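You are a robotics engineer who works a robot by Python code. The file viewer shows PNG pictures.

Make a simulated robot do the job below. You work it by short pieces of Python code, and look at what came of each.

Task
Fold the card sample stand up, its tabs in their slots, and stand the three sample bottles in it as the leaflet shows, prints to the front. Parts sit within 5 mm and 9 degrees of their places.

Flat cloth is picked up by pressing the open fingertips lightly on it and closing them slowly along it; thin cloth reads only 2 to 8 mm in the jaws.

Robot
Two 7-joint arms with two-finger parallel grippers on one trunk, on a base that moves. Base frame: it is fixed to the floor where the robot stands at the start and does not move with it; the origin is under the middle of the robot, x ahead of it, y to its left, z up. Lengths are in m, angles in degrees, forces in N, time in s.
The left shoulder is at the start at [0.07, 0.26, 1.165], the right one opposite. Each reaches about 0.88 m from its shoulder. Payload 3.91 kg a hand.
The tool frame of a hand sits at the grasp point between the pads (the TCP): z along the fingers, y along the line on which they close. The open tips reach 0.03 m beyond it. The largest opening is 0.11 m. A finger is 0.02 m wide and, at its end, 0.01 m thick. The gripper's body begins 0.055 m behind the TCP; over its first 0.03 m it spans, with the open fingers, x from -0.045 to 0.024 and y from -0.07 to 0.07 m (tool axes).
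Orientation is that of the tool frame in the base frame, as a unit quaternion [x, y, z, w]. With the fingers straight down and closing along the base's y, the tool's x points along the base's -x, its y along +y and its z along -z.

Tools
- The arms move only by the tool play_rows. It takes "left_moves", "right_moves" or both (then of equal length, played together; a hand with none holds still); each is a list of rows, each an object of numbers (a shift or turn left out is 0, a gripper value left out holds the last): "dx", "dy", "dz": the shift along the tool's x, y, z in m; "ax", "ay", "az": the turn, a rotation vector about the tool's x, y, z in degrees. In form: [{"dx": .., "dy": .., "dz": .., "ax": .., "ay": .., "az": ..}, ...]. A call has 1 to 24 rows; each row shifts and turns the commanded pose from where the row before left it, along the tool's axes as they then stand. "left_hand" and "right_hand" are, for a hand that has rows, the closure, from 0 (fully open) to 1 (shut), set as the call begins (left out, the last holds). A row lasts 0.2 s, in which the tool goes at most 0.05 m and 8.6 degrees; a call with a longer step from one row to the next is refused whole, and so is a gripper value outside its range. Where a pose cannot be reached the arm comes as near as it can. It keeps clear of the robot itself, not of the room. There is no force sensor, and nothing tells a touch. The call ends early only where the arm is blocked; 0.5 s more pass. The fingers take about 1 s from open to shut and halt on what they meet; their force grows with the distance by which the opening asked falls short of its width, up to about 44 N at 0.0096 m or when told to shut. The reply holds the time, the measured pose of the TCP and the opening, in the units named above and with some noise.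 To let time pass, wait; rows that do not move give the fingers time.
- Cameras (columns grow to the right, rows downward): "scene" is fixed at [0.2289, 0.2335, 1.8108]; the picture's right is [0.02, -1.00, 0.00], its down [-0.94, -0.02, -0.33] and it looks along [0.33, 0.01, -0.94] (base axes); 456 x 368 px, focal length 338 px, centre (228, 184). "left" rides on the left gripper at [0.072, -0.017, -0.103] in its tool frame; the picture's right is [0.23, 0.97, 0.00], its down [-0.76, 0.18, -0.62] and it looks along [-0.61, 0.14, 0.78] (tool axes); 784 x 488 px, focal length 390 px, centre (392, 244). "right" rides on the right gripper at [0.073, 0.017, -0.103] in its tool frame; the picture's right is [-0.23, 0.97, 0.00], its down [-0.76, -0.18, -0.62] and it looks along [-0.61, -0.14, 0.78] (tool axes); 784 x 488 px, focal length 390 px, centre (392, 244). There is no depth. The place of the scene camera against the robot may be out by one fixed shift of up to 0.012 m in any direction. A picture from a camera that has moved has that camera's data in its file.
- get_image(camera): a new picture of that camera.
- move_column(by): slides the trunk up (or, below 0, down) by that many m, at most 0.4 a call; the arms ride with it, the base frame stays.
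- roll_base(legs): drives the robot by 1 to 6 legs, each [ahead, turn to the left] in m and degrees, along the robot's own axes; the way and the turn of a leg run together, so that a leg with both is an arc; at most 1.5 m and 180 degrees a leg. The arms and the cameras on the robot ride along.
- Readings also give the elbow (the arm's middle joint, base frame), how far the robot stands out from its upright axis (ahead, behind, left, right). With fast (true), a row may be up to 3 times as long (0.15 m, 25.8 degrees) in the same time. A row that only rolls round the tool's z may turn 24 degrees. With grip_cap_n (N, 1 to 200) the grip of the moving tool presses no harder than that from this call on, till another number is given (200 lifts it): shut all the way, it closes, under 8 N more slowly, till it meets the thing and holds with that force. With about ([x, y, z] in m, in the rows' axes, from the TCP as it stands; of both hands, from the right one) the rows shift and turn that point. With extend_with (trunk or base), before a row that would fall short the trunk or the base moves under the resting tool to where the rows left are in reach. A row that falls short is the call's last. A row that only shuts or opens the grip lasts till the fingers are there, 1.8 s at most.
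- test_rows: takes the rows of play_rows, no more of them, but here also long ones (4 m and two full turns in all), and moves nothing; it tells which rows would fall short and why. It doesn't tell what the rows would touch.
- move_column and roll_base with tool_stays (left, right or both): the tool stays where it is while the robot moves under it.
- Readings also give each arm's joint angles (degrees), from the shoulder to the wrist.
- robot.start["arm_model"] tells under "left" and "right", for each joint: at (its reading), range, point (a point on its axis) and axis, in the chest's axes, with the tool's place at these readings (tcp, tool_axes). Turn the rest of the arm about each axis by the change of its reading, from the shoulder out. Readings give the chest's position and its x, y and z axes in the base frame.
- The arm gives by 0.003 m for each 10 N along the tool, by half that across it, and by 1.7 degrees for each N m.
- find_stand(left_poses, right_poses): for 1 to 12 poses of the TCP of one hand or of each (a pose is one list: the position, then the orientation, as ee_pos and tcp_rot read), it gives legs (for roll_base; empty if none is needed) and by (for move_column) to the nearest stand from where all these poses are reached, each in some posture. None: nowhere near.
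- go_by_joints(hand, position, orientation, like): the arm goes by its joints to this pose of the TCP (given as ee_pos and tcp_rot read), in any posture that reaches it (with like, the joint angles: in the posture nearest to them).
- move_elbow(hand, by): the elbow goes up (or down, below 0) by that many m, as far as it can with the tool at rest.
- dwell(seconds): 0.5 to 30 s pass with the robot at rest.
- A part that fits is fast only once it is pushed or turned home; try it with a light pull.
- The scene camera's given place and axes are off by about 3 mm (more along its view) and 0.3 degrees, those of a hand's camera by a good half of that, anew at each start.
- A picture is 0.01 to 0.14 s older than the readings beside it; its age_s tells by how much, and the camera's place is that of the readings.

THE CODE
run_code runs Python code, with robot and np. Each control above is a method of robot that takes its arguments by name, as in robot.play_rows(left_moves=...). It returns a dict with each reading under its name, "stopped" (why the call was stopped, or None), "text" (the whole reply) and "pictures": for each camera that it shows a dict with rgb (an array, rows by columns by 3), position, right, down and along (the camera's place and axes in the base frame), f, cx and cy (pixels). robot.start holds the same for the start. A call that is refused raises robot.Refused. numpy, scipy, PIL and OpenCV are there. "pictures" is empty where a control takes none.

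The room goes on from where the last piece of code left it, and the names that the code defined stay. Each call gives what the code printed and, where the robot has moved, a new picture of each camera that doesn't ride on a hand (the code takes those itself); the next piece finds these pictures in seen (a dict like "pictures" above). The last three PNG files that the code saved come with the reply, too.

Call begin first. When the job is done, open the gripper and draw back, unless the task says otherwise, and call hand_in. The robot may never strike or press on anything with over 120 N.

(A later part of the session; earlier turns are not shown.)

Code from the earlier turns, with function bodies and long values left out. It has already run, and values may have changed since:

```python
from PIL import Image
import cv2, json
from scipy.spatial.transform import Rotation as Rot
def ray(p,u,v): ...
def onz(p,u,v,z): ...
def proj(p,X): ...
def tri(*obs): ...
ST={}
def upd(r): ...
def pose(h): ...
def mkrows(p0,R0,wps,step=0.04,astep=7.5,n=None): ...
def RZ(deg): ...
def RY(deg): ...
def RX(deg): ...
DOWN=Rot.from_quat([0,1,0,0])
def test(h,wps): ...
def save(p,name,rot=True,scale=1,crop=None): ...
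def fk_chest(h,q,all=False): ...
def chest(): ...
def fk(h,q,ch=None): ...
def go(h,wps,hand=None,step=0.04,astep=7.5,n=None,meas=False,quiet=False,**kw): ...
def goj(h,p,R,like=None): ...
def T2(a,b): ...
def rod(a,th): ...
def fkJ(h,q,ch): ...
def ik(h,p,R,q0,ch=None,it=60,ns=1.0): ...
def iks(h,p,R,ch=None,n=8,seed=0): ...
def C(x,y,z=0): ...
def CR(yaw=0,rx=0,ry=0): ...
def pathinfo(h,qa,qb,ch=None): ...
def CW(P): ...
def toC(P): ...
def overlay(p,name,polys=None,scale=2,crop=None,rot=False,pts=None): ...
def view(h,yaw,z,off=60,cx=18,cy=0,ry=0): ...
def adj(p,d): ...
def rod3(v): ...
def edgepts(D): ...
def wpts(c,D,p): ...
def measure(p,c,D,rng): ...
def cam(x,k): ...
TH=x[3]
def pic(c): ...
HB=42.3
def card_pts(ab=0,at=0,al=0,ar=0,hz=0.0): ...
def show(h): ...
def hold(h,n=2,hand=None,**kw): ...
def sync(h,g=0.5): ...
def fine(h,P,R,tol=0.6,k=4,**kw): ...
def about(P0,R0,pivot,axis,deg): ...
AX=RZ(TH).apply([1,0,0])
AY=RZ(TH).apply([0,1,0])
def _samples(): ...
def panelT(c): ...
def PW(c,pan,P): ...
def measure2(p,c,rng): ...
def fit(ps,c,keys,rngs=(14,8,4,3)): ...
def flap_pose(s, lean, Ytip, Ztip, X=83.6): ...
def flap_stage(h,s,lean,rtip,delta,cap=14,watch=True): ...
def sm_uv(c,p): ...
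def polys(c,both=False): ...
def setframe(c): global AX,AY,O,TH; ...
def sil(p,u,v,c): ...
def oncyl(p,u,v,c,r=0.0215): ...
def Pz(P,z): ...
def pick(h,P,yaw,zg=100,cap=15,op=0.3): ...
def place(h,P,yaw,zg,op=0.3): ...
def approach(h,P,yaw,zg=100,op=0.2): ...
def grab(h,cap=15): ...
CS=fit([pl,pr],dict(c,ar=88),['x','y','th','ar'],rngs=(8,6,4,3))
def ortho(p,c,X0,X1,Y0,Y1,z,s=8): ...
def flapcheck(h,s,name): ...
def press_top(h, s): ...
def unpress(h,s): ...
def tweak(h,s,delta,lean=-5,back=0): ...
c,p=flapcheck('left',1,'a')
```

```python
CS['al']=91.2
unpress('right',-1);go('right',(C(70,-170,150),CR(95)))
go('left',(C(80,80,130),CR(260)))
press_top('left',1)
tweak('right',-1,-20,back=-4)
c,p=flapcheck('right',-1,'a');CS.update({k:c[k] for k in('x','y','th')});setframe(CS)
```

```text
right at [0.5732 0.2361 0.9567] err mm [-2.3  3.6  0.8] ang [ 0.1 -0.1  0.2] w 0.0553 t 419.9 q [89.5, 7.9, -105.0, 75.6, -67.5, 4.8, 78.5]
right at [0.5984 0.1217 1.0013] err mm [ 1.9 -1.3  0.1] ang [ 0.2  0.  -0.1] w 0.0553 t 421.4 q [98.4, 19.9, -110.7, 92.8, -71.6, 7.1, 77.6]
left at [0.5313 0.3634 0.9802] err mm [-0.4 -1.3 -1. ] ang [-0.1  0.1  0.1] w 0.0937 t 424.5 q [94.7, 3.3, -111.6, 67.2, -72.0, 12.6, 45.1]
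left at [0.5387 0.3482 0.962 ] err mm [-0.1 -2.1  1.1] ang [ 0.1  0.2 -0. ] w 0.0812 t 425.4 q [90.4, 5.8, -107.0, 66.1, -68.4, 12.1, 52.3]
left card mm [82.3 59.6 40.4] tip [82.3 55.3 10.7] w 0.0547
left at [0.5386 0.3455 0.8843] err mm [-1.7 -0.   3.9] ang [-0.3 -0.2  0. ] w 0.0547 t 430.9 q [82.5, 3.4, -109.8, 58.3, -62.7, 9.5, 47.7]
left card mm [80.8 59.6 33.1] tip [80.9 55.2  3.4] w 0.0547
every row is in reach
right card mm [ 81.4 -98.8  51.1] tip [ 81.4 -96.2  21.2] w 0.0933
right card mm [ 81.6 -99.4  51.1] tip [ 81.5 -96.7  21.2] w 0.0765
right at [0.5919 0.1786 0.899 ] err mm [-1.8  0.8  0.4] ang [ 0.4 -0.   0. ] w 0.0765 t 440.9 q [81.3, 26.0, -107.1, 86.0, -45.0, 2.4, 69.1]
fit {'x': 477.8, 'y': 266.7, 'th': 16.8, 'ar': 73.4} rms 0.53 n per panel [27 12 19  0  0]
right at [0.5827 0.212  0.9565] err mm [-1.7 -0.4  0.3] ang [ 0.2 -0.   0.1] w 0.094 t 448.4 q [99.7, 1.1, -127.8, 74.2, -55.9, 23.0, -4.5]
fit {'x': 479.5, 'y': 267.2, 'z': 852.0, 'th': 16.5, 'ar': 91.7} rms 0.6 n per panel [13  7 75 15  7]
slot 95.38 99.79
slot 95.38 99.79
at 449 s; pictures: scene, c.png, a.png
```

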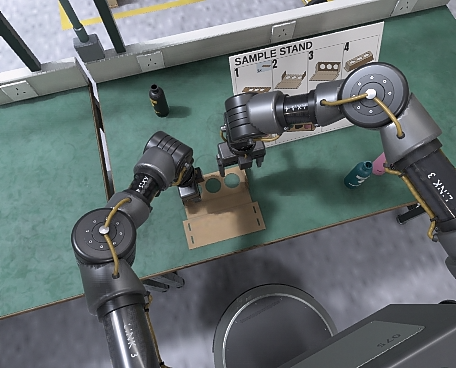

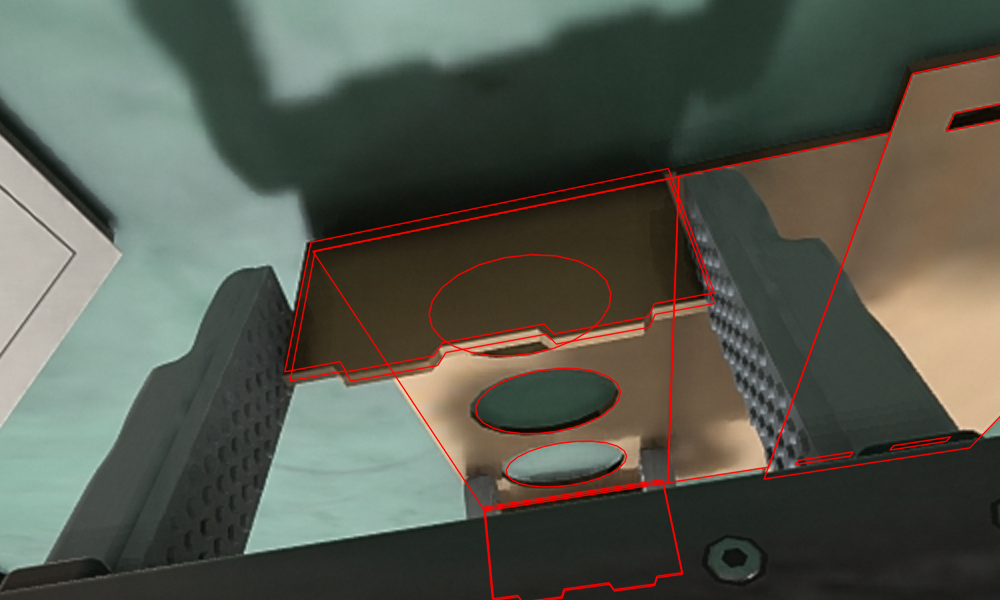

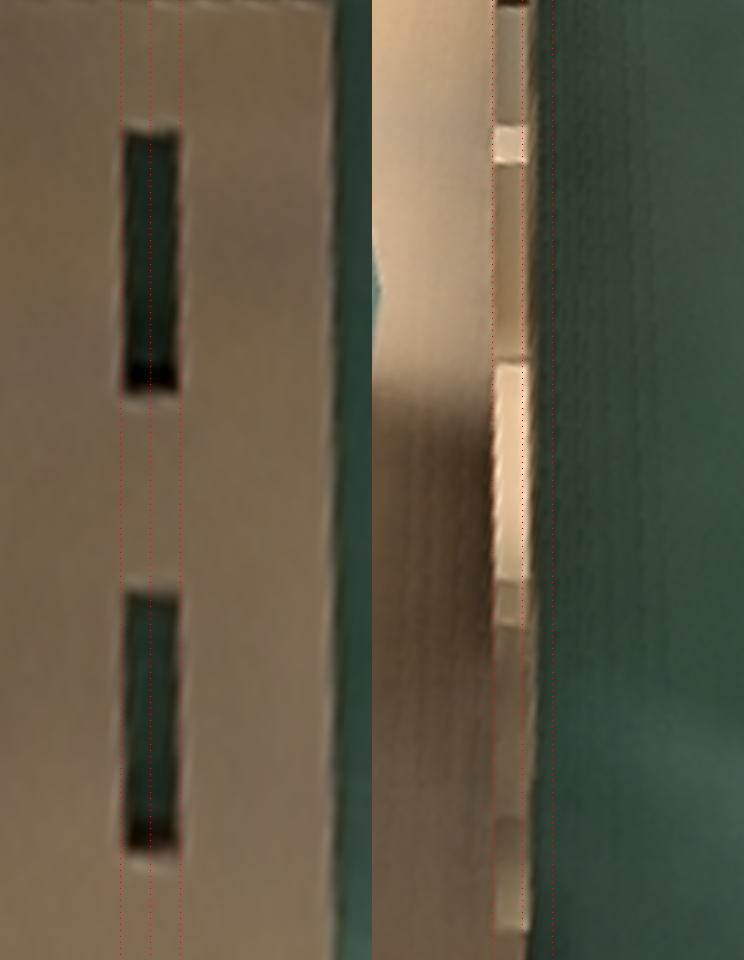

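```python
CS['ar']=92.2
go('right',(C(83,-110,120),CR(110)))
tweak('right',-1,-22,back=-3)
c,p=flapcheck('right',-1,'a');CS.update({k:c[k] for k in('x','y','th')});setframe(CS)
```

```text
right at [0.5871 0.1853 0.9734] err mm [-3.1  0.1  2.2] ang [ 0.2  0.1 -0.2] w 0.094 t 451.6 q [96.2, 9.3, -114.0, 81.1, -68.0, 9.6, 63.4]
every row is in reach
right card mm [  84.  -100.4   52.3] tip [ 84.1 -97.7  22.4] w 0.094
right card mm [  84.2 -100.2   52.3] tip [ 84.2 -97.4  22.4] w 0.0764
right at [0.5939 0.1783 0.8983] err mm [0.5 1.8 0.7] ang [0.2 0.2 0.2] w 0.0764 t 461.5 q [79.2, 27.6, -103.9, 85.9, -45.2, 2.1, 67.5]
fit {'x': 479.8, 'y': 265.2, 'th': 17.1, 'ar': 73.8} rms 0.32 n per panel [29 12 25  0  0]
right at [0.5853 0.2145 0.958 ] err mm [1.4 0.9 1.8] ang [ 0.4 -0.   0.1] w 0.0936 t 469.0 q [99.6, 1.0, -127.3, 73.2, -56.4, 23.3, -4.6]
fit {'x': 479.4, 'y': 265.5, 'z': 852.2, 'th': 17.2, 'ar': 89.3} rms 0.58 n per panel [12  2 69 18  7]
slot 95.46 99.96
slot 95.54 99.96
at 470 s; pictures: scene, c.png, a.png
```

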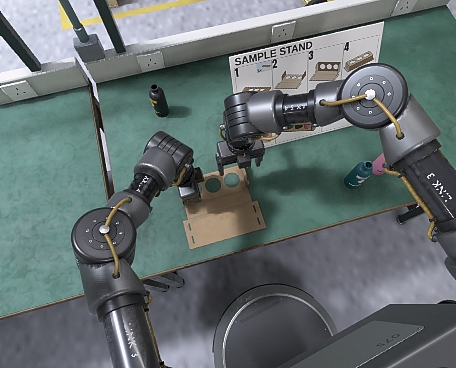

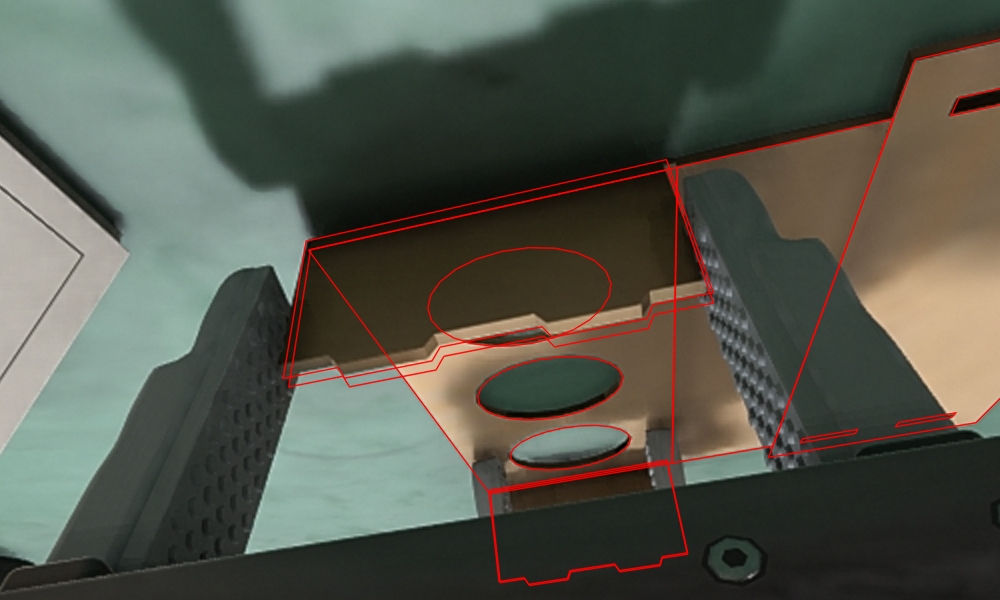

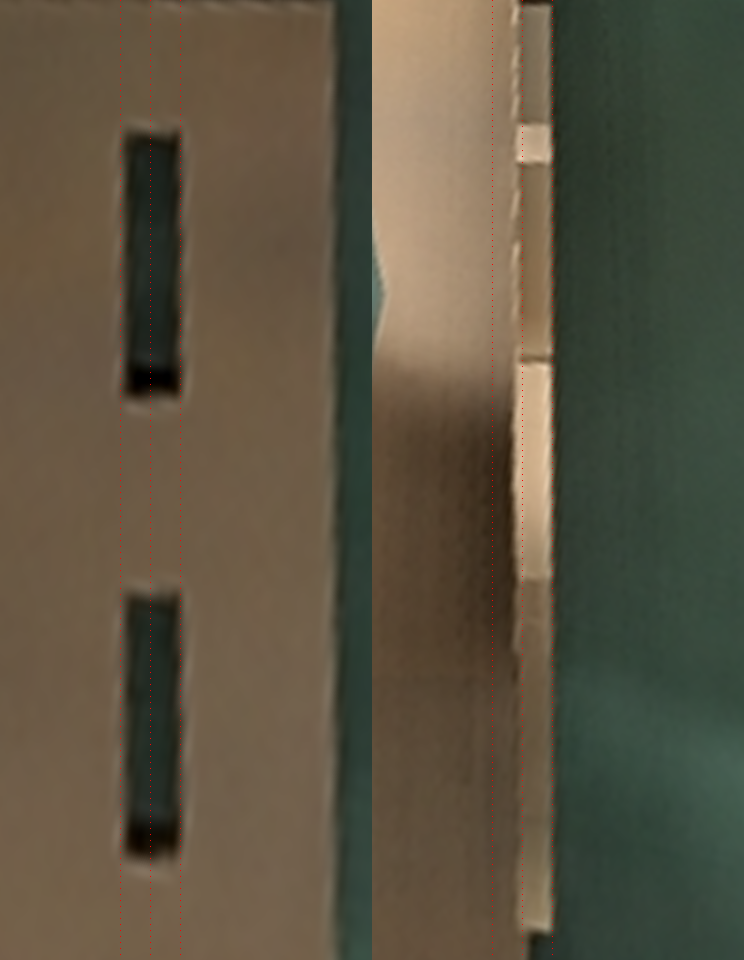

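```python
CS['ar']=89.5
go('right',[(C(70,-150,170),CR(130)),(C(20,-190,190),RZ(TH+85)*RY(-25)*DOWN)])
unpress('left',1)
go('left',[(C(90,98,110),CR(230)),(C(90,98,100),CR(180))],hand=0.6);sync('left',0.5);hold('left')
pl=pic('left');pr=pic('right');CS=fit([pl,pr],CS,['x','y','th'],rngs=(6,4,3));setframe(CS)
def lean_pose(tip,lean,yaw=180):
    R=Rot.from_rotvec(-AY*np.radians(lean))*CR(yaw)
    return C(*tip)-R.apply([0,0,.03]),R
for l0 in (-25,-15):
    P0,R0=lean_pose((95,97.7,12),l0);PV=C(HB,0,-0.8)
    print(l0,test('left',[(P0,R0)]+[about(P0,R0,PV,-AY,a) for a in range(10,91,10)]))
overlay(pr,'a',polys(CS),rot=True)
```

```text
right at [0.553  0.0888 1.0423] err mm [-1.6 -1.1  1.1] ang [ 0.1  0.  -0.3] w 0.0936 t 472.9 q [97.9, 42.5, -103.8, 116.9, -54.7, 1.7, 89.9]
left at [0.5385 0.3458 0.9575] err mm [-2.2 -0.6  1.6] ang [-0.2 -0.1  0.2] w 0.0547 t 474.2 q [89.5, 5.9, -106.1, 66.2, -68.4, 11.1, 52.1]
left at [0.5362 0.3851 0.9529] err mm [-0.2 -0.6  1.7] ang [-0.2 -0.   0.1] w 0.0444 t 477.3 q [98.0, 0.9, -129.5, 67.2, -55.4, 22.0, -29.8]
fit {'x': 480.4, 'y': 264.3, 'th': 17.3} rms 0.57 n per panel [ 50  24 140  32  30]
-25 left hand would fall short: row 1, 2 (row 1: joint 3 at its end (1 is at the shoulder); short by 0.032 m and 12.0 degrees; another posture of the arm reaches the last pose; with extend_with the robot looks for a place from which the rows are in reach)
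-15 left hand would fall short: row 1 (row 1: joint 3 at its end (1 is at the shoulder); short by 0.011 m and 3.0 degrees; another posture of the arm reaches the last pose; with extend_with the robot looks for a place from which the rows are in reach)
at 478 s; pictures: scene, a.png
```

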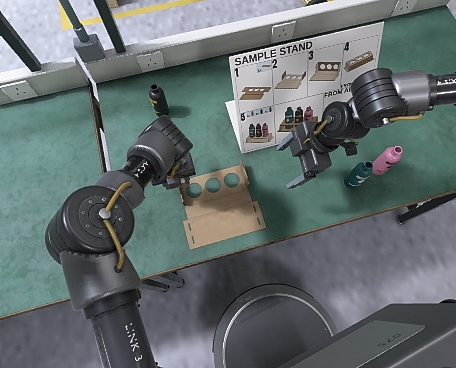

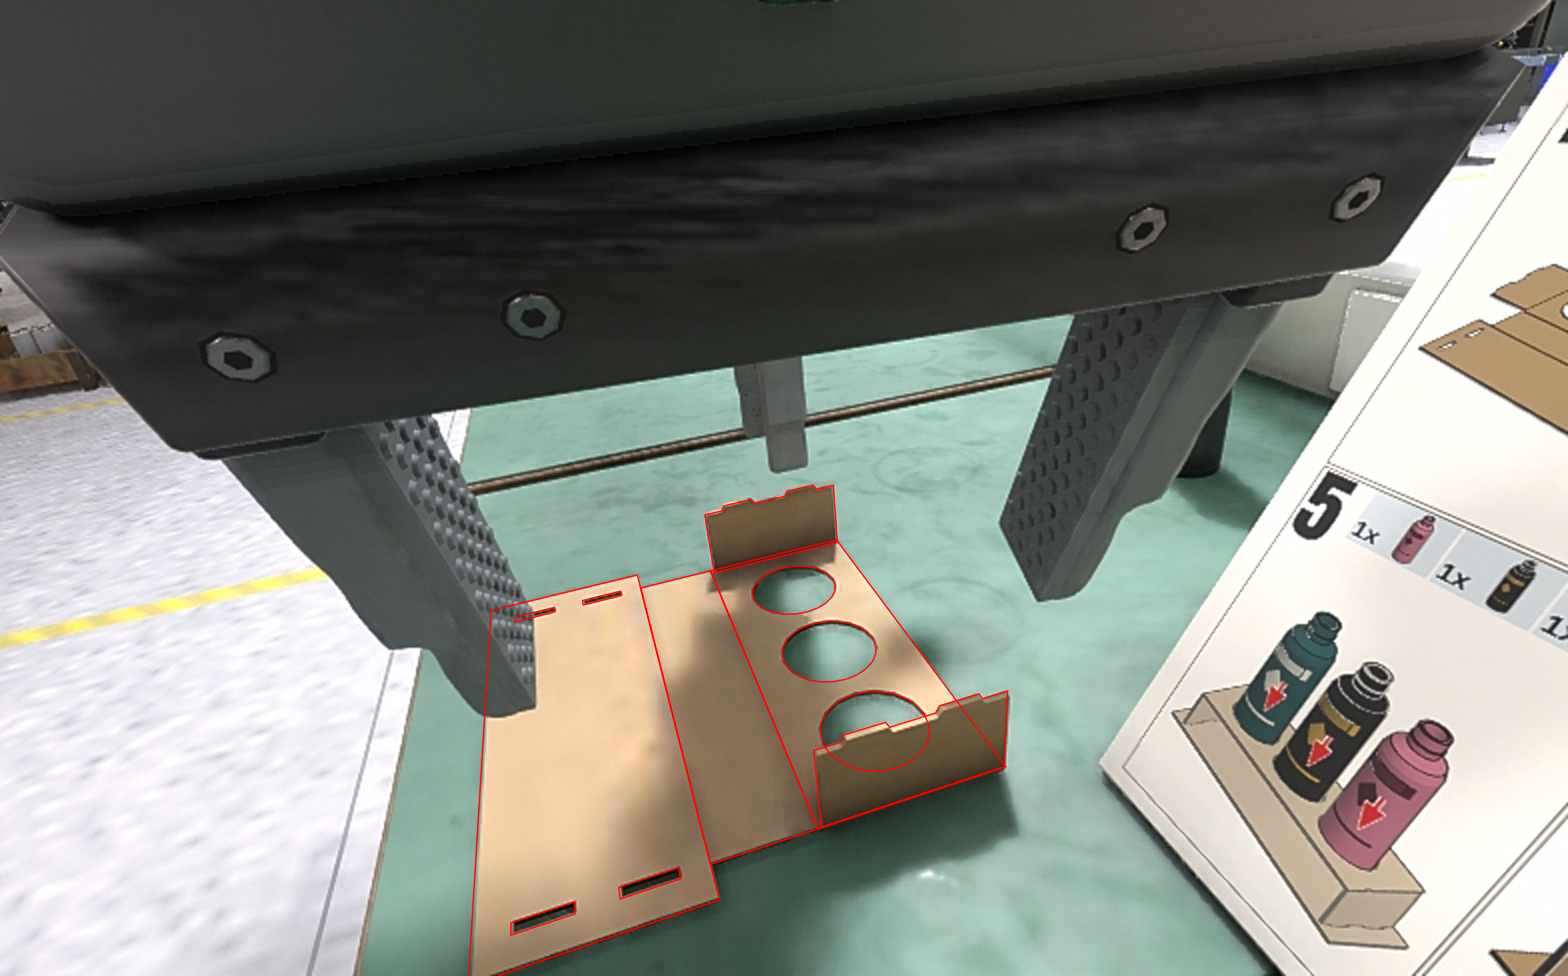

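```python
P0,R0=lean_pose((95,97.6,13),-9);PV=C(HB,0,-0.8)
print(test('left',[(P0,R0)]+[about(P0,R0,PV,-AY,a) for a in range(10,91,10)]))
q=np.array(ST['left_joint angles'])
for a in range(0,91,15):
    P,R=about(P0,R0,PV,-AY,a);q,e,m,pts=ik('left',P,R,q,it=30,ns=.3);print(a,np.round(q),round(m),np.round(toC(pts[3])),np.round(toC(pts[5])))
go('left',[lean_pose((99,97.6,55),-7)],hand=0.78);sync('left',0.5)
go('left',[lean_pose((96,97.6,20),-9)],step=0.012);sync('left',0.4)
fine('left',P0,R0,tol=0.7)
pl=pic('left');overlay(pl,'a',polys(CS,True),crop=(150,0,650,350))
```

```text
left hand would fall short: row 10 (row 10: the arm would meet the robot's body; short by 0.005 m and 4.0 degrees; another posture of the arm reaches the last pose; with extend_with the robot looks for a place from which the rows are in reach)
0 [  85.  -12. -140.   33.  -62.   42.  -46.] 7 [-100.  132.  386.] [129.  98. 230.]
15 [  86.    7. -111.   67.  -65.   -0.  -38.] 19 [-105.  244.  403.] [ 67.  98. 245.]
30 [  84.   15. -106.   88.  -62.  -24.  -30.] 22 [-122.  298.  391.] [  2.  98. 243.]
45 [  78.   21. -103.  101.  -58.  -47.  -29.] 26 [-143.  331.  360.] [-59.  98. 224.]
60 [  72.   27. -107.  110.  -31.  -69.  -50.] 34 [-173.  363.  323.] [-114.   98.  190.]
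75 [  90.    2. -147.  112.  -27.  -85.   -4.] 0 [-100.  223.  416.] [-155.   80.  152.]
90 [  75.    5. -140.  104.  -59. -107.   15.] 7 [-121.  238.  321.] [-189.   98.   86.]
left at [0.5502 0.3883 0.9359] err mm [ 0.8  0.3 -0.1] ang [-0.2 -0.1 -0.1] w 0.0261 t 479.1 q [92.6, -6.8, -134.7, 47.0, -60.4, 36.6, -40.1]
left at [0.5467 0.3869 0.9003] err mm [-0.8 -0.5 -0.5] ang [ 0.1 -0.3  0. ] w 0.0239 t 480.3 q [87.9, -9.9, -137.6, 38.8, -61.5, 39.8, -43.6]
left card mm [98.4 98.4 41.9] tip [93.8 98.4 12.3] w 0.0239
at 484 s; pictures: scene, a.png
```

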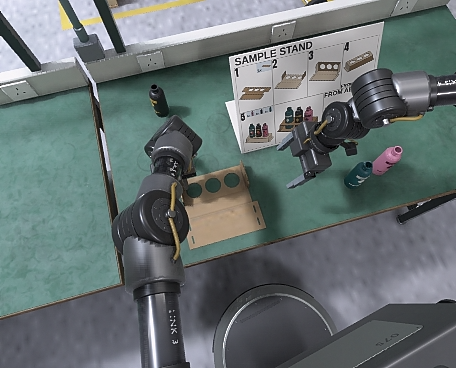

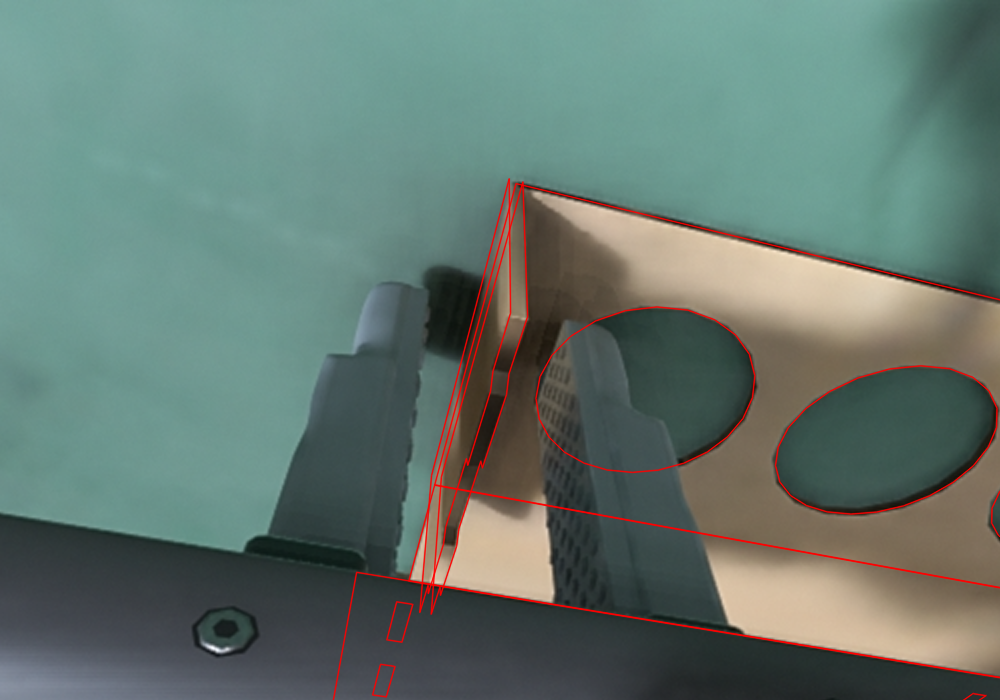

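```python
hold('left',7,hand=1.0,grip_cap_n=20);show('left')
go('left',[about(P0,R0,PV,-AY,a) for a in np.arange(2.5,41,2.5)]);hold('left');show('left')
pl=pic('left');pr=pic('right');c=fit([pl,pr],dict(CS,at=40),['x','y','th','at','ab'])
overlay(pl,'a',polys(c,True),crop=(150,0,650,350));overlay(pr,'b',polys(c),rot=True)
```

```text
left card mm [99.4 97.8 42.5] tip [94.7 97.9 12.9] w 0.0023
left at [0.5073 0.3726 0.9232] err mm [ 0.2 -2.2  2.6] ang [-0.1  0.4  0. ] w 0.0023 t 490.1 q [89.7, 15.4, -117.1, 99.3, -52.8, -33.7, -20.5]
left card mm [58.  95.6 71.7] tip [73.3 95.5 45.8] w 0.0023
fit {'x': 476.6, 'y': 261.6, 'th': 16.9, 'at': 33.9, 'ab': 4.5} rms 0.68 n per panel [ 30  11 105  21  11]
at 491 s; pictures: scene, a.png, b.png
```

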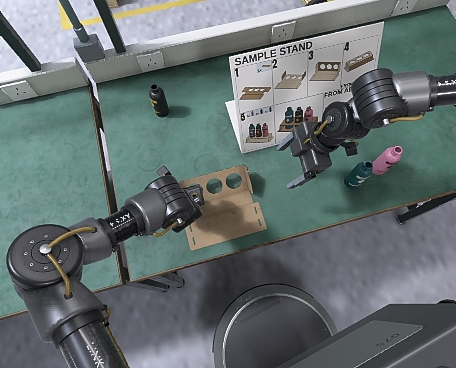

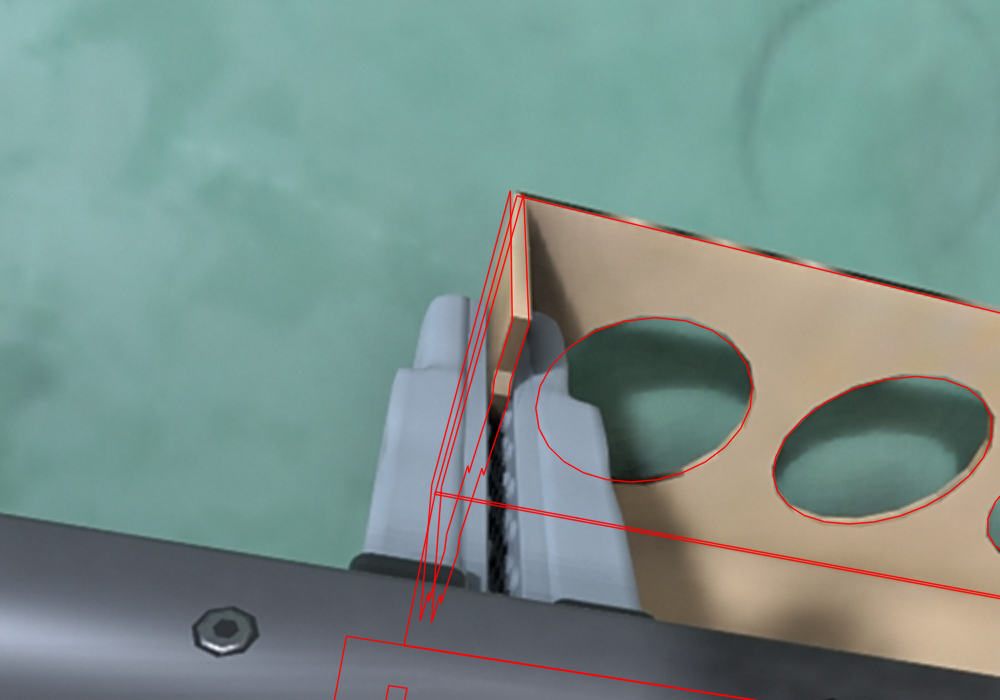

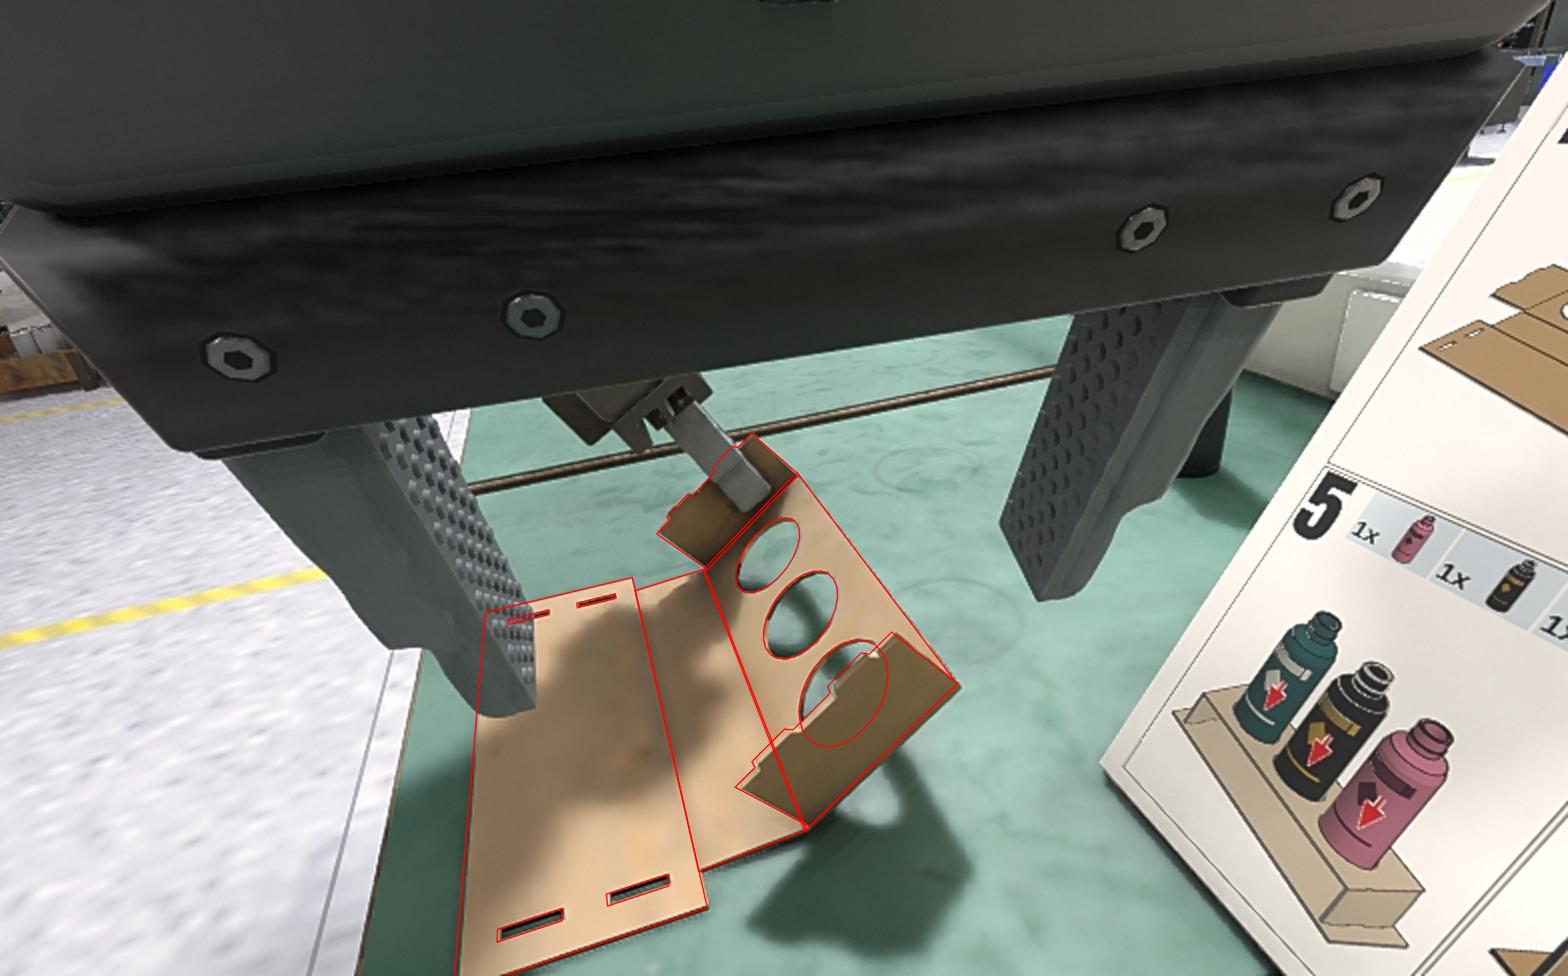

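```python
sync('left',0.7)
dz=np.array([0,0,-0.001])
def arc(a): 
    P,R=about(P0,R0,PV,-AY,a);return P+dz,R
print(test('left',[arc(a) for a in range(45,91,5)]))
go('left',[arc(a) for a in np.arange(42.5,76,2.5)]);hold('left');show('left')
pl=pic('left');pr=pic('right');c=fit([pl,pr],dict(c,at=72,ab=2),['x','y','th','at','ab'])
print(test('left',[arc(a) for a in (78,81,84,87,90)]))
overlay(pl,'a',polys(c,True),crop=(150,0,650,350));overlay(pr,'b',polys(c),rot=True)
```

```text
left hand would fall short: row 10 (row 10: the arm would meet the robot's body; short by 0.005 m and 4.0 degrees; another posture of the arm reaches the last pose; with extend_with the robot looks for a place from which the rows are in reach)
left at [0.4658 0.3626 0.9203] err mm [-0.1  0.6  4.2] ang [-0.1 -0.7 -0.1] w 0.0023 t 493.8 q [89.9, 2.3, -146.9, 112.5, -37.6, -85.5, 2.7]
left card mm [15.4 97.9 69.1] tip [43.  97.8 57.2] w 0.0023
fit {'x': 478.0, 'y': 262.9, 'th': 17.9, 'at': 70.4, 'ab': 2.2} rms 0.79 n per panel [34 11 87 15  8]
left hand would fall short: row 5 (row 5: the arm would meet the robot's body; short by 0.004 m and 3.0 degrees; another posture of the arm reaches the last pose; with extend_with the robot looks for a place from which the rows are in reach)
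at 494 s; pictures: scene, a.png, b.png
```

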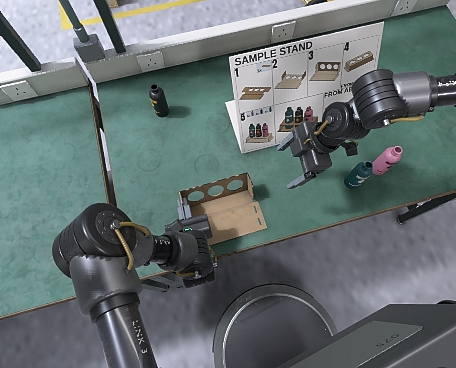

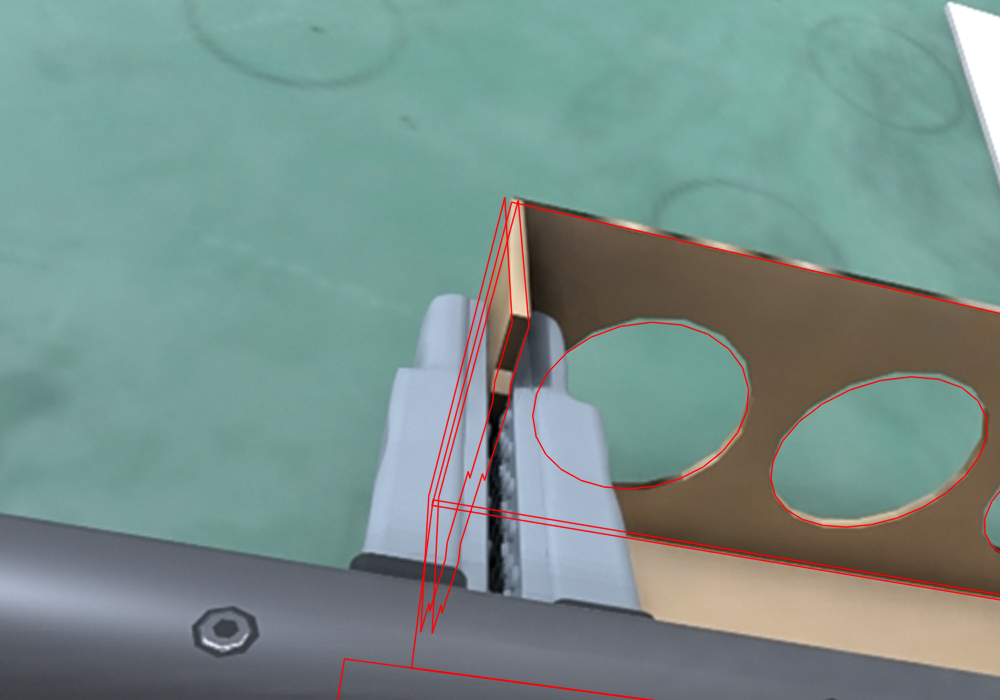

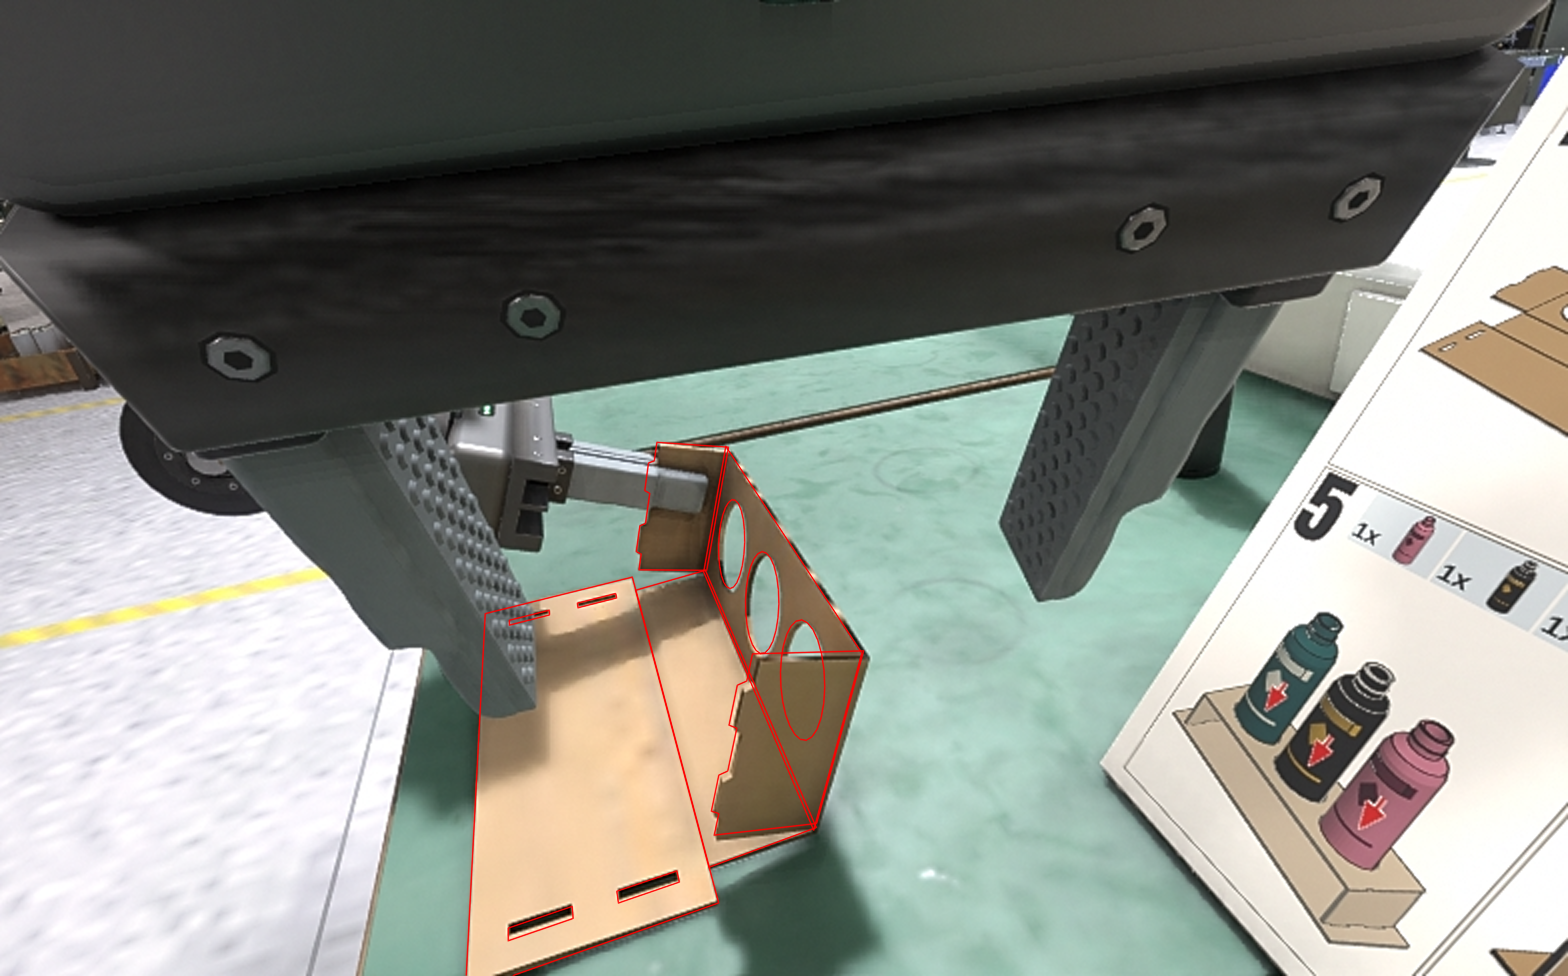

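```python
dz=np.array([0,0,0.0015])
go('left',[arc(a) for a in (75,77.5,80,82.5,85)]);hold('left');show('left')
pl=pic('left');pr=pic('right');c=fit([pl,pr],dict(c,at=80,ab=2),['x','y','th','at','ab'])
overlay(pr,'a',polys(c),rot=True,crop=(250,0,600,300),scale=3)
upd(robot.dwell(seconds=1.5))
go('left',[arc(a) for a in np.arange(82,54,-3)]);hold('left',5,hand=0.78);upd(robot.dwell(seconds=1))
pl=pic('left');pr=pic('right');CS=fit([pl,pr],dict(c,at=50,ab=0),['x','y','th','at','ab']);setframe(CS)
overlay(pr,'b',polys(CS),rot=True,crop=(250,0,600,300),scale=3);overlay(pl,'c',polys(CS,True),crop=(150,0,650,350))
```

```text
left at [0.4544 0.3597 0.915 ] err mm [-0.8  1.   2.1] ang [ 0.1 -0.9 -0.1] w 0.0023 t 495.8 q [81.3, 4.3, -142.6, 109.4, -48.9, -100.8, 8.2]
left card mm [ 3.4 98.7 63.7] tip [32.6 98.9 56.9] w 0.0023
fit {'x': 479.8, 'y': 264.5, 'th': 18.7, 'at': 79.2, 'ab': 4.2} rms 0.72 n per panel [31  3 74 13  3]
left at [0.4894 0.3703 0.9225] err mm [ 0.2  1.  -1.3] ang [ 0.3 -0.5  0.1] w 0.0023 t 500.2 q [94.6, 9.1, -137.3, 108.6, -36.1, -55.1, -10.8]
fit {'x': 477.0, 'y': 263.7, 'th': 17.1, 'at': 53.7, 'ab': 0.1} rms 0.73 n per panel [ 32  13 102  19   9]
at 503 s; pictures: scene, a.png, b.png, c.png
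```

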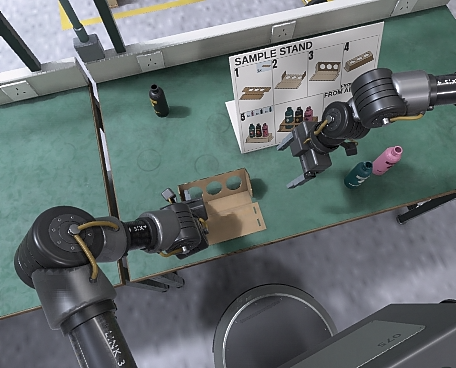

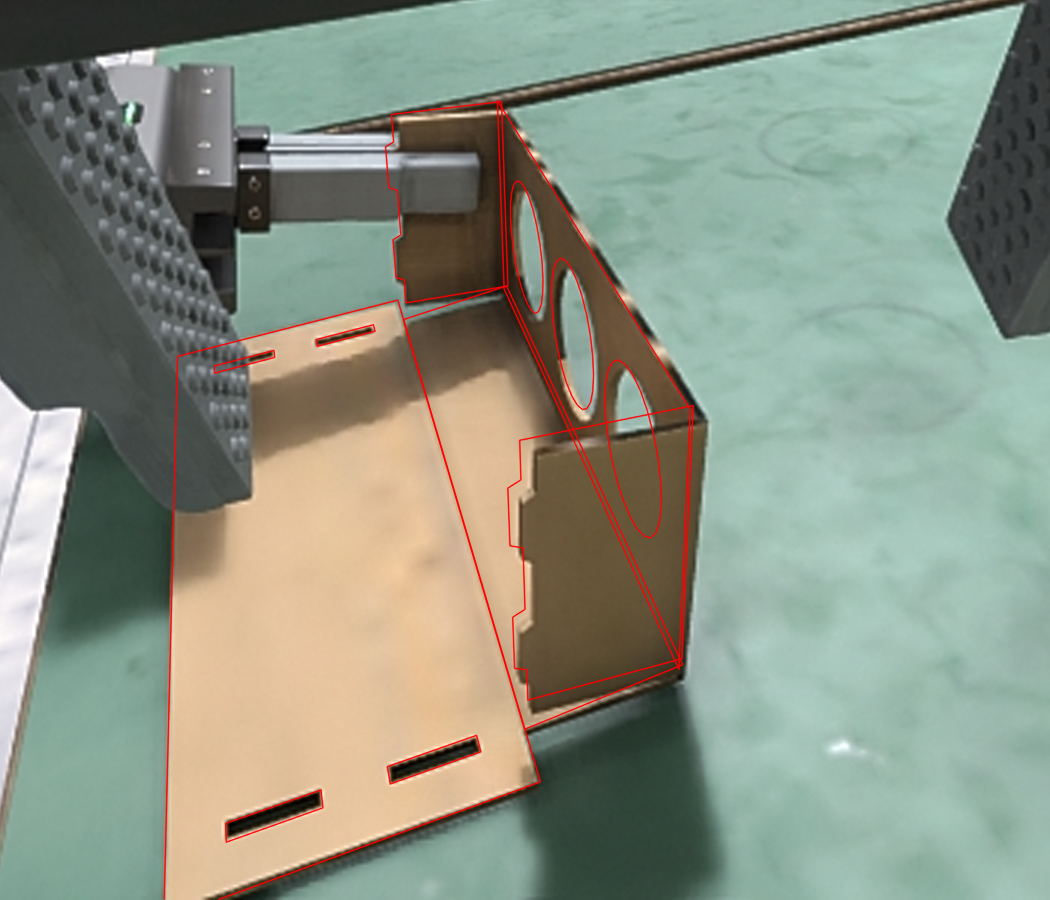

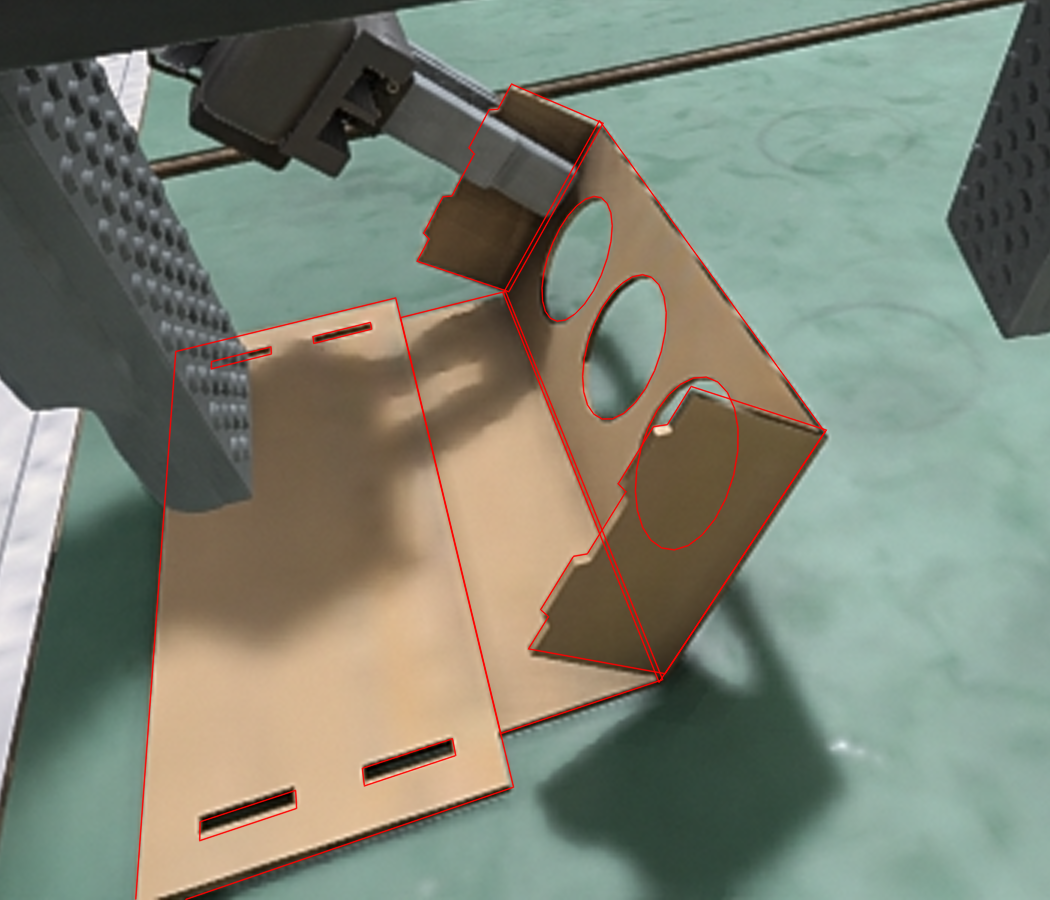

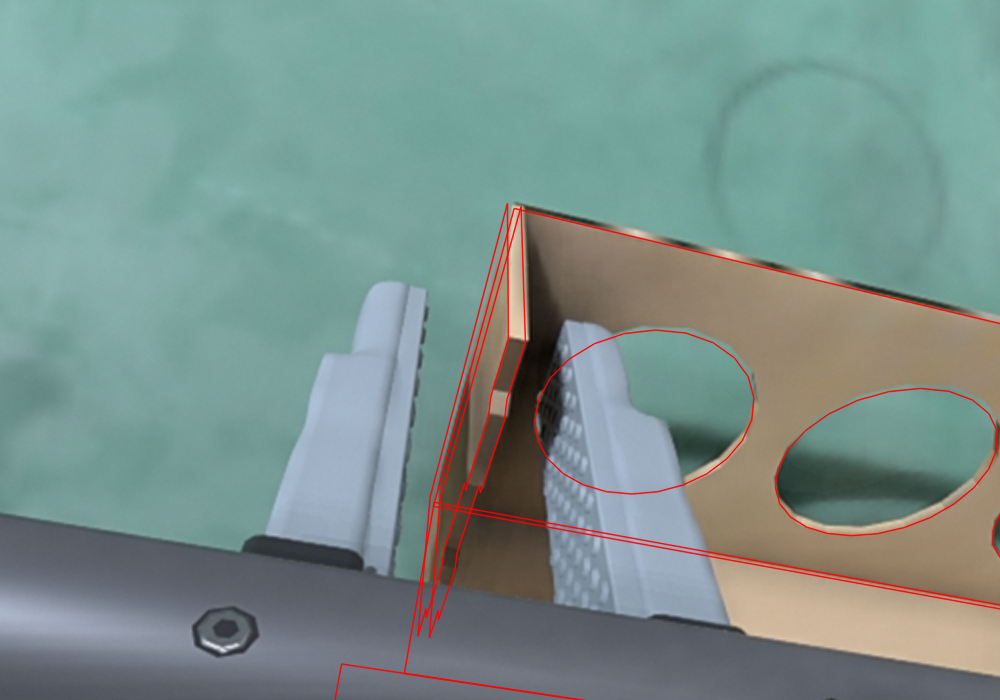

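```python
HZ=-0.6
def top_pose(ab,at,u,n,rel,Y=97.7,dx=0,dz=0):
    # tip at (u along top from its crease, n inward); hand's up axis = top direction + rel
    tot=ab+at;a=np.radians(ab);t=np.radians(tot)
    K=np.array([HB*np.cos(a),HZ+HB*np.sin(a)])
    T=K+u*np.array([np.cos(t),np.sin(t)])+n*np.array([-np.sin(t),np.cos(t)])
    return lean_pose((T[0]+dx,Y,T[1]+dz),tot+rel-90)
def path(ab0,at0,ab1,at1,step=3):
    out=[]
    k=max(1,int(np.ceil(abs(at1-at0)/step)))
    out+=[(ab0,a) for a in np.linspace(at0,at1,k+1)[1:]]
    k=int(np.ceil(abs(ab1-ab0)/step))
    out+=[(a,at1) for a in np.linspace(ab0,ab1,k+1)[1:]]
    return out
go('left',[top_pose(0,53.7,70,60,70)]);sync('left',0.6)
for rel in (10,20):
    print(rel,test('left',[top_pose(0,54,58,20,rel)]+[top_pose(a,b,58,20,rel) for a,b in path(0,54,70,90,10)]))
for rel in (-20,-30):
    print(rel,test('left',[top_pose(22,60,62,25,rel)]+[top_pose(a,b,62,25,rel) for a,b in path(22,60,90,90,10)]))
```

```text
left at [0.4649 0.3646 0.9657] err mm [-1.2  2.  -1.8] ang [ 0.4 -0.2 -0.1] w 0.0245 t 503.5 q [99.3, 14.1, -124.6, 114.6, -54.4, -38.6, -4.9]
10 left hand would fall short: row 1, 10, 11, 12 (row 1: joint 3 at its end (1 is at the shoulder); short by 0.007 m and 6.0 degrees; another posture of the arm reaches the last pose; with extend_with the robot looks for a place from which the rows are in reach)
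20 left hand would fall short: row 9, 10, 11, 12 (row 9: joint 3, 5 at its end (1 is at the shoulder); short by 0.012 m and 7.0 degrees; another posture of the arm reaches the last pose; with extend_with the robot looks for a place from which the rows are in reach)
-20 left hand would fall short: row 9, 10, 11 (row 9: joint 3, 5 at its end (1 is at the shoulder); short by 0.007 m and 4.0 degrees; another posture of the arm reaches the last pose; with extend_with the robot looks for a place from which the rows are in reach)
-30 left hand would fall short: row 1, 2, 10, 11 (row 1: joint 3 at its end (1 is at the shoulder); short by 0.004 m and 12.0 degrees; another posture of the arm reaches the last pose; with extend_with the robot looks for a place from which the rows are in reach)
at 504 s; pictures: scene
```

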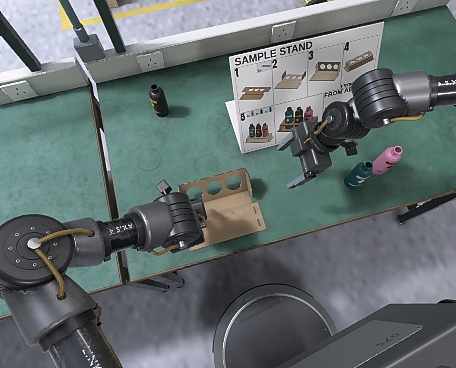

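```python
c0,A0=chest()
for dzc in (0,-0.12):
  for dxc in (0,-0.06):
    ch=(c0+[0,0,dzc]+A0[:,0]*dxc,A0)
    print('trunk',dzc,'base',dxc)
    for nm,PR in [('final-26',top_pose(90,90,62,25,-26)),('final-15',top_pose(90,90,62,25,-15)),('start106',top_pose(46,60,62,25,-26)),('start82',top_pose(22,60,62,25,-15)),('now',top_pose(0,54,58,20,20))]:
        o=iks('left',*PR,ch,n=6)
        print('  ',nm,[(np.round(a[0]).astype(int).tolist(),round(a[1]),np.round(toC(a[2])).tolist()) for a in o[:2]])
```

```text
trunk 0 base 0
   final-26 [([68, 16, -129, 121, -55, -105, -4], 10, [-153.0, 303.0, 280.0]), ([-20, -2, -22, 122, 16, -38, 166], 6, [-565.0, 122.0, 70.0])]
   final-15 [([-24, -6, -14, 117, 4, -19, 169], 3, [-585.0, 97.0, 80.0])]
   start106 [([98, 9, -118, 87, -68, 18, -23], 16, [-105.0, 263.0, 471.0])]
   start82 [([96, -7, -135, 54, -71, 49, -44], 12, [-90.0, 164.0, 451.0])]
   now [([92, -8, -133, 45, -71, 42, -47], 13, [-90.0, 156.0, 427.0])]
trunk 0 base -0.06
   final-26 [([25, 29, -85, 113, 64, -51, -164], 8, [-410.0, 331.0, 122.0]), ([-13, -11, -10, 116, 5, -41, 165], 7, [-566.0, 70.0, 67.0])]
   final-15 [([17, 27, -78, 108, 61, -32, -165], 7, [-449.0, 314.0, 101.0]), ([-16, -11, -6, 111, -4, -22, 167], 5, [-584.0, 64.0, 70.0])]
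   start106 [([96, 4, -121, 67, -70, 25, -37], 14, [-155.0, 216.0, 461.0])]
   start82 [([71, -19, -21, 7, 57, -112, 132], 3, [-166.0, 82.0, 349.0])]
   now [([68, -18, -13, 15, 42, -102, 148], 5, [-169.0, 94.0, 328.0])]
trunk -0.12 base 0
   final-26 [([-8, -9, -35, 142, 60, -59, 123], 2, [-483.0, 84.0, -56.0])]
   final-15 [([-7, 11, -48, 137, 52, -41, 155], 7, [-503.0, 211.0, -60.0])]
   start106 [([114, 10, -119, 92, -68, 32, -20], 16, [-129.0, 261.0, 453.0])]
   start82 [([112, -6, -139, 63, -70, 60, -40], 8, [-108.0, 164.0, 431.0])]
   now [([108, -6, -135, 57, -71, 52, -42], 12, [-101.0, 166.0, 407.0])]
trunk -0.12 base -0.06
   final-26 [([3, -1, -36, 132, 56, -63, 140], 12, [-482.0, 134.0, -61.0])]
   final-15 [([-2, 8, -37, 129, 37, -46, 165], 7, [-525.0, 189.0, -63.0])]
   start106 [([112, 3, -125, 73, -70, 39, -34], 14, [-175.0, 212.0, 439.0])]
   start82 []
   now [([83, -20, -20, 3, 60, -113, 129], 1, [-157.0, 76.0, 299.0])]
at 504 s; pictures: none, as the robot has not moved
```

```python
U,N,REL=58,20,19
go('left',[top_pose(0,53.7,95,45,45),top_pose(0,53.7,90,31,REL)]);sync('left',0.6);hold('left')
pl=pic('left');pr=pic('right');CS=fit([pl,pr],CS,['x','y','th','at','ab'],rngs=(6,4,3));setframe(CS)
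a0,t0=max(CS['ab'],0),CS['at']
go('left',[top_pose(a0,t0,U+6,N+2,REL)],step=0.01);sync('left',0.5)
fine('left',*top_pose(a0,t0,U,N,REL),tol=0.8)
pl=pic('left');overlay(pl,'a',polys(CS,True),crop=(150,0,650,350))
hold('left',7,hand=1.0,grip_cap_n=20);show('left')
go('left',[top_pose(a,b,U,N,REL) for a,b in path(a0,t0,a0,88)]);hold('left')
pl=pic('left');pr=pic('right');c=fit([pl,pr],dict(CS,at=86,ab=1),['x','y','th','at','ab'])
overlay(pr,'b',polys(c),rot=True,crop=(250,0,600,300),scale=3)
```

```text
left at [0.5234 0.3814 0.9687] err mm [-0.8  0.9 -1.4] ang [-0.1 -0.2 -0.1] w 0.0245 t 505.8 q [94.9, -11.6, -141.9, 41.2, -69.3, 53.6, -47.9]
fit {'x': 475.8, 'y': 263.1, 'th': 17.1, 'at': 53.6, 'ab': 0.3} rms 0.92 n per panel [57 24 66 28 20]
left at [0.5141 0.377  0.9468] err mm [-0.9 -0.4  2.6] ang [-0.   0.  -0.1] w 0.0245 t 507.5 q [93.0, -9.9, -138.1, 43.8, -69.0, 48.1, -46.2]
left card mm [68.9 98.  87.7] tip [60.1 98.  59. ] w 0.0245
left card mm [68.9 97.8 88.4] tip [60.1 97.8 59.7] w 0.0023
left at [0.4634 0.36   0.9395] err mm [ 1.9 -0.9  1.5] ang [ 0.1 -0.3  0.1] w 0.0023 t 516.0 q [95.5, 14.3, -118.9, 103.4, -58.1, -18.2, -13.1]
fit {'x': 478.2, 'y': 263.6, 'th': 16.6, 'at': 91.3, 'ab': -2.5} rms 0.5 n per panel [38 20 42 11 12]
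at 517 s; pictures: scene, a.png, b.png
```

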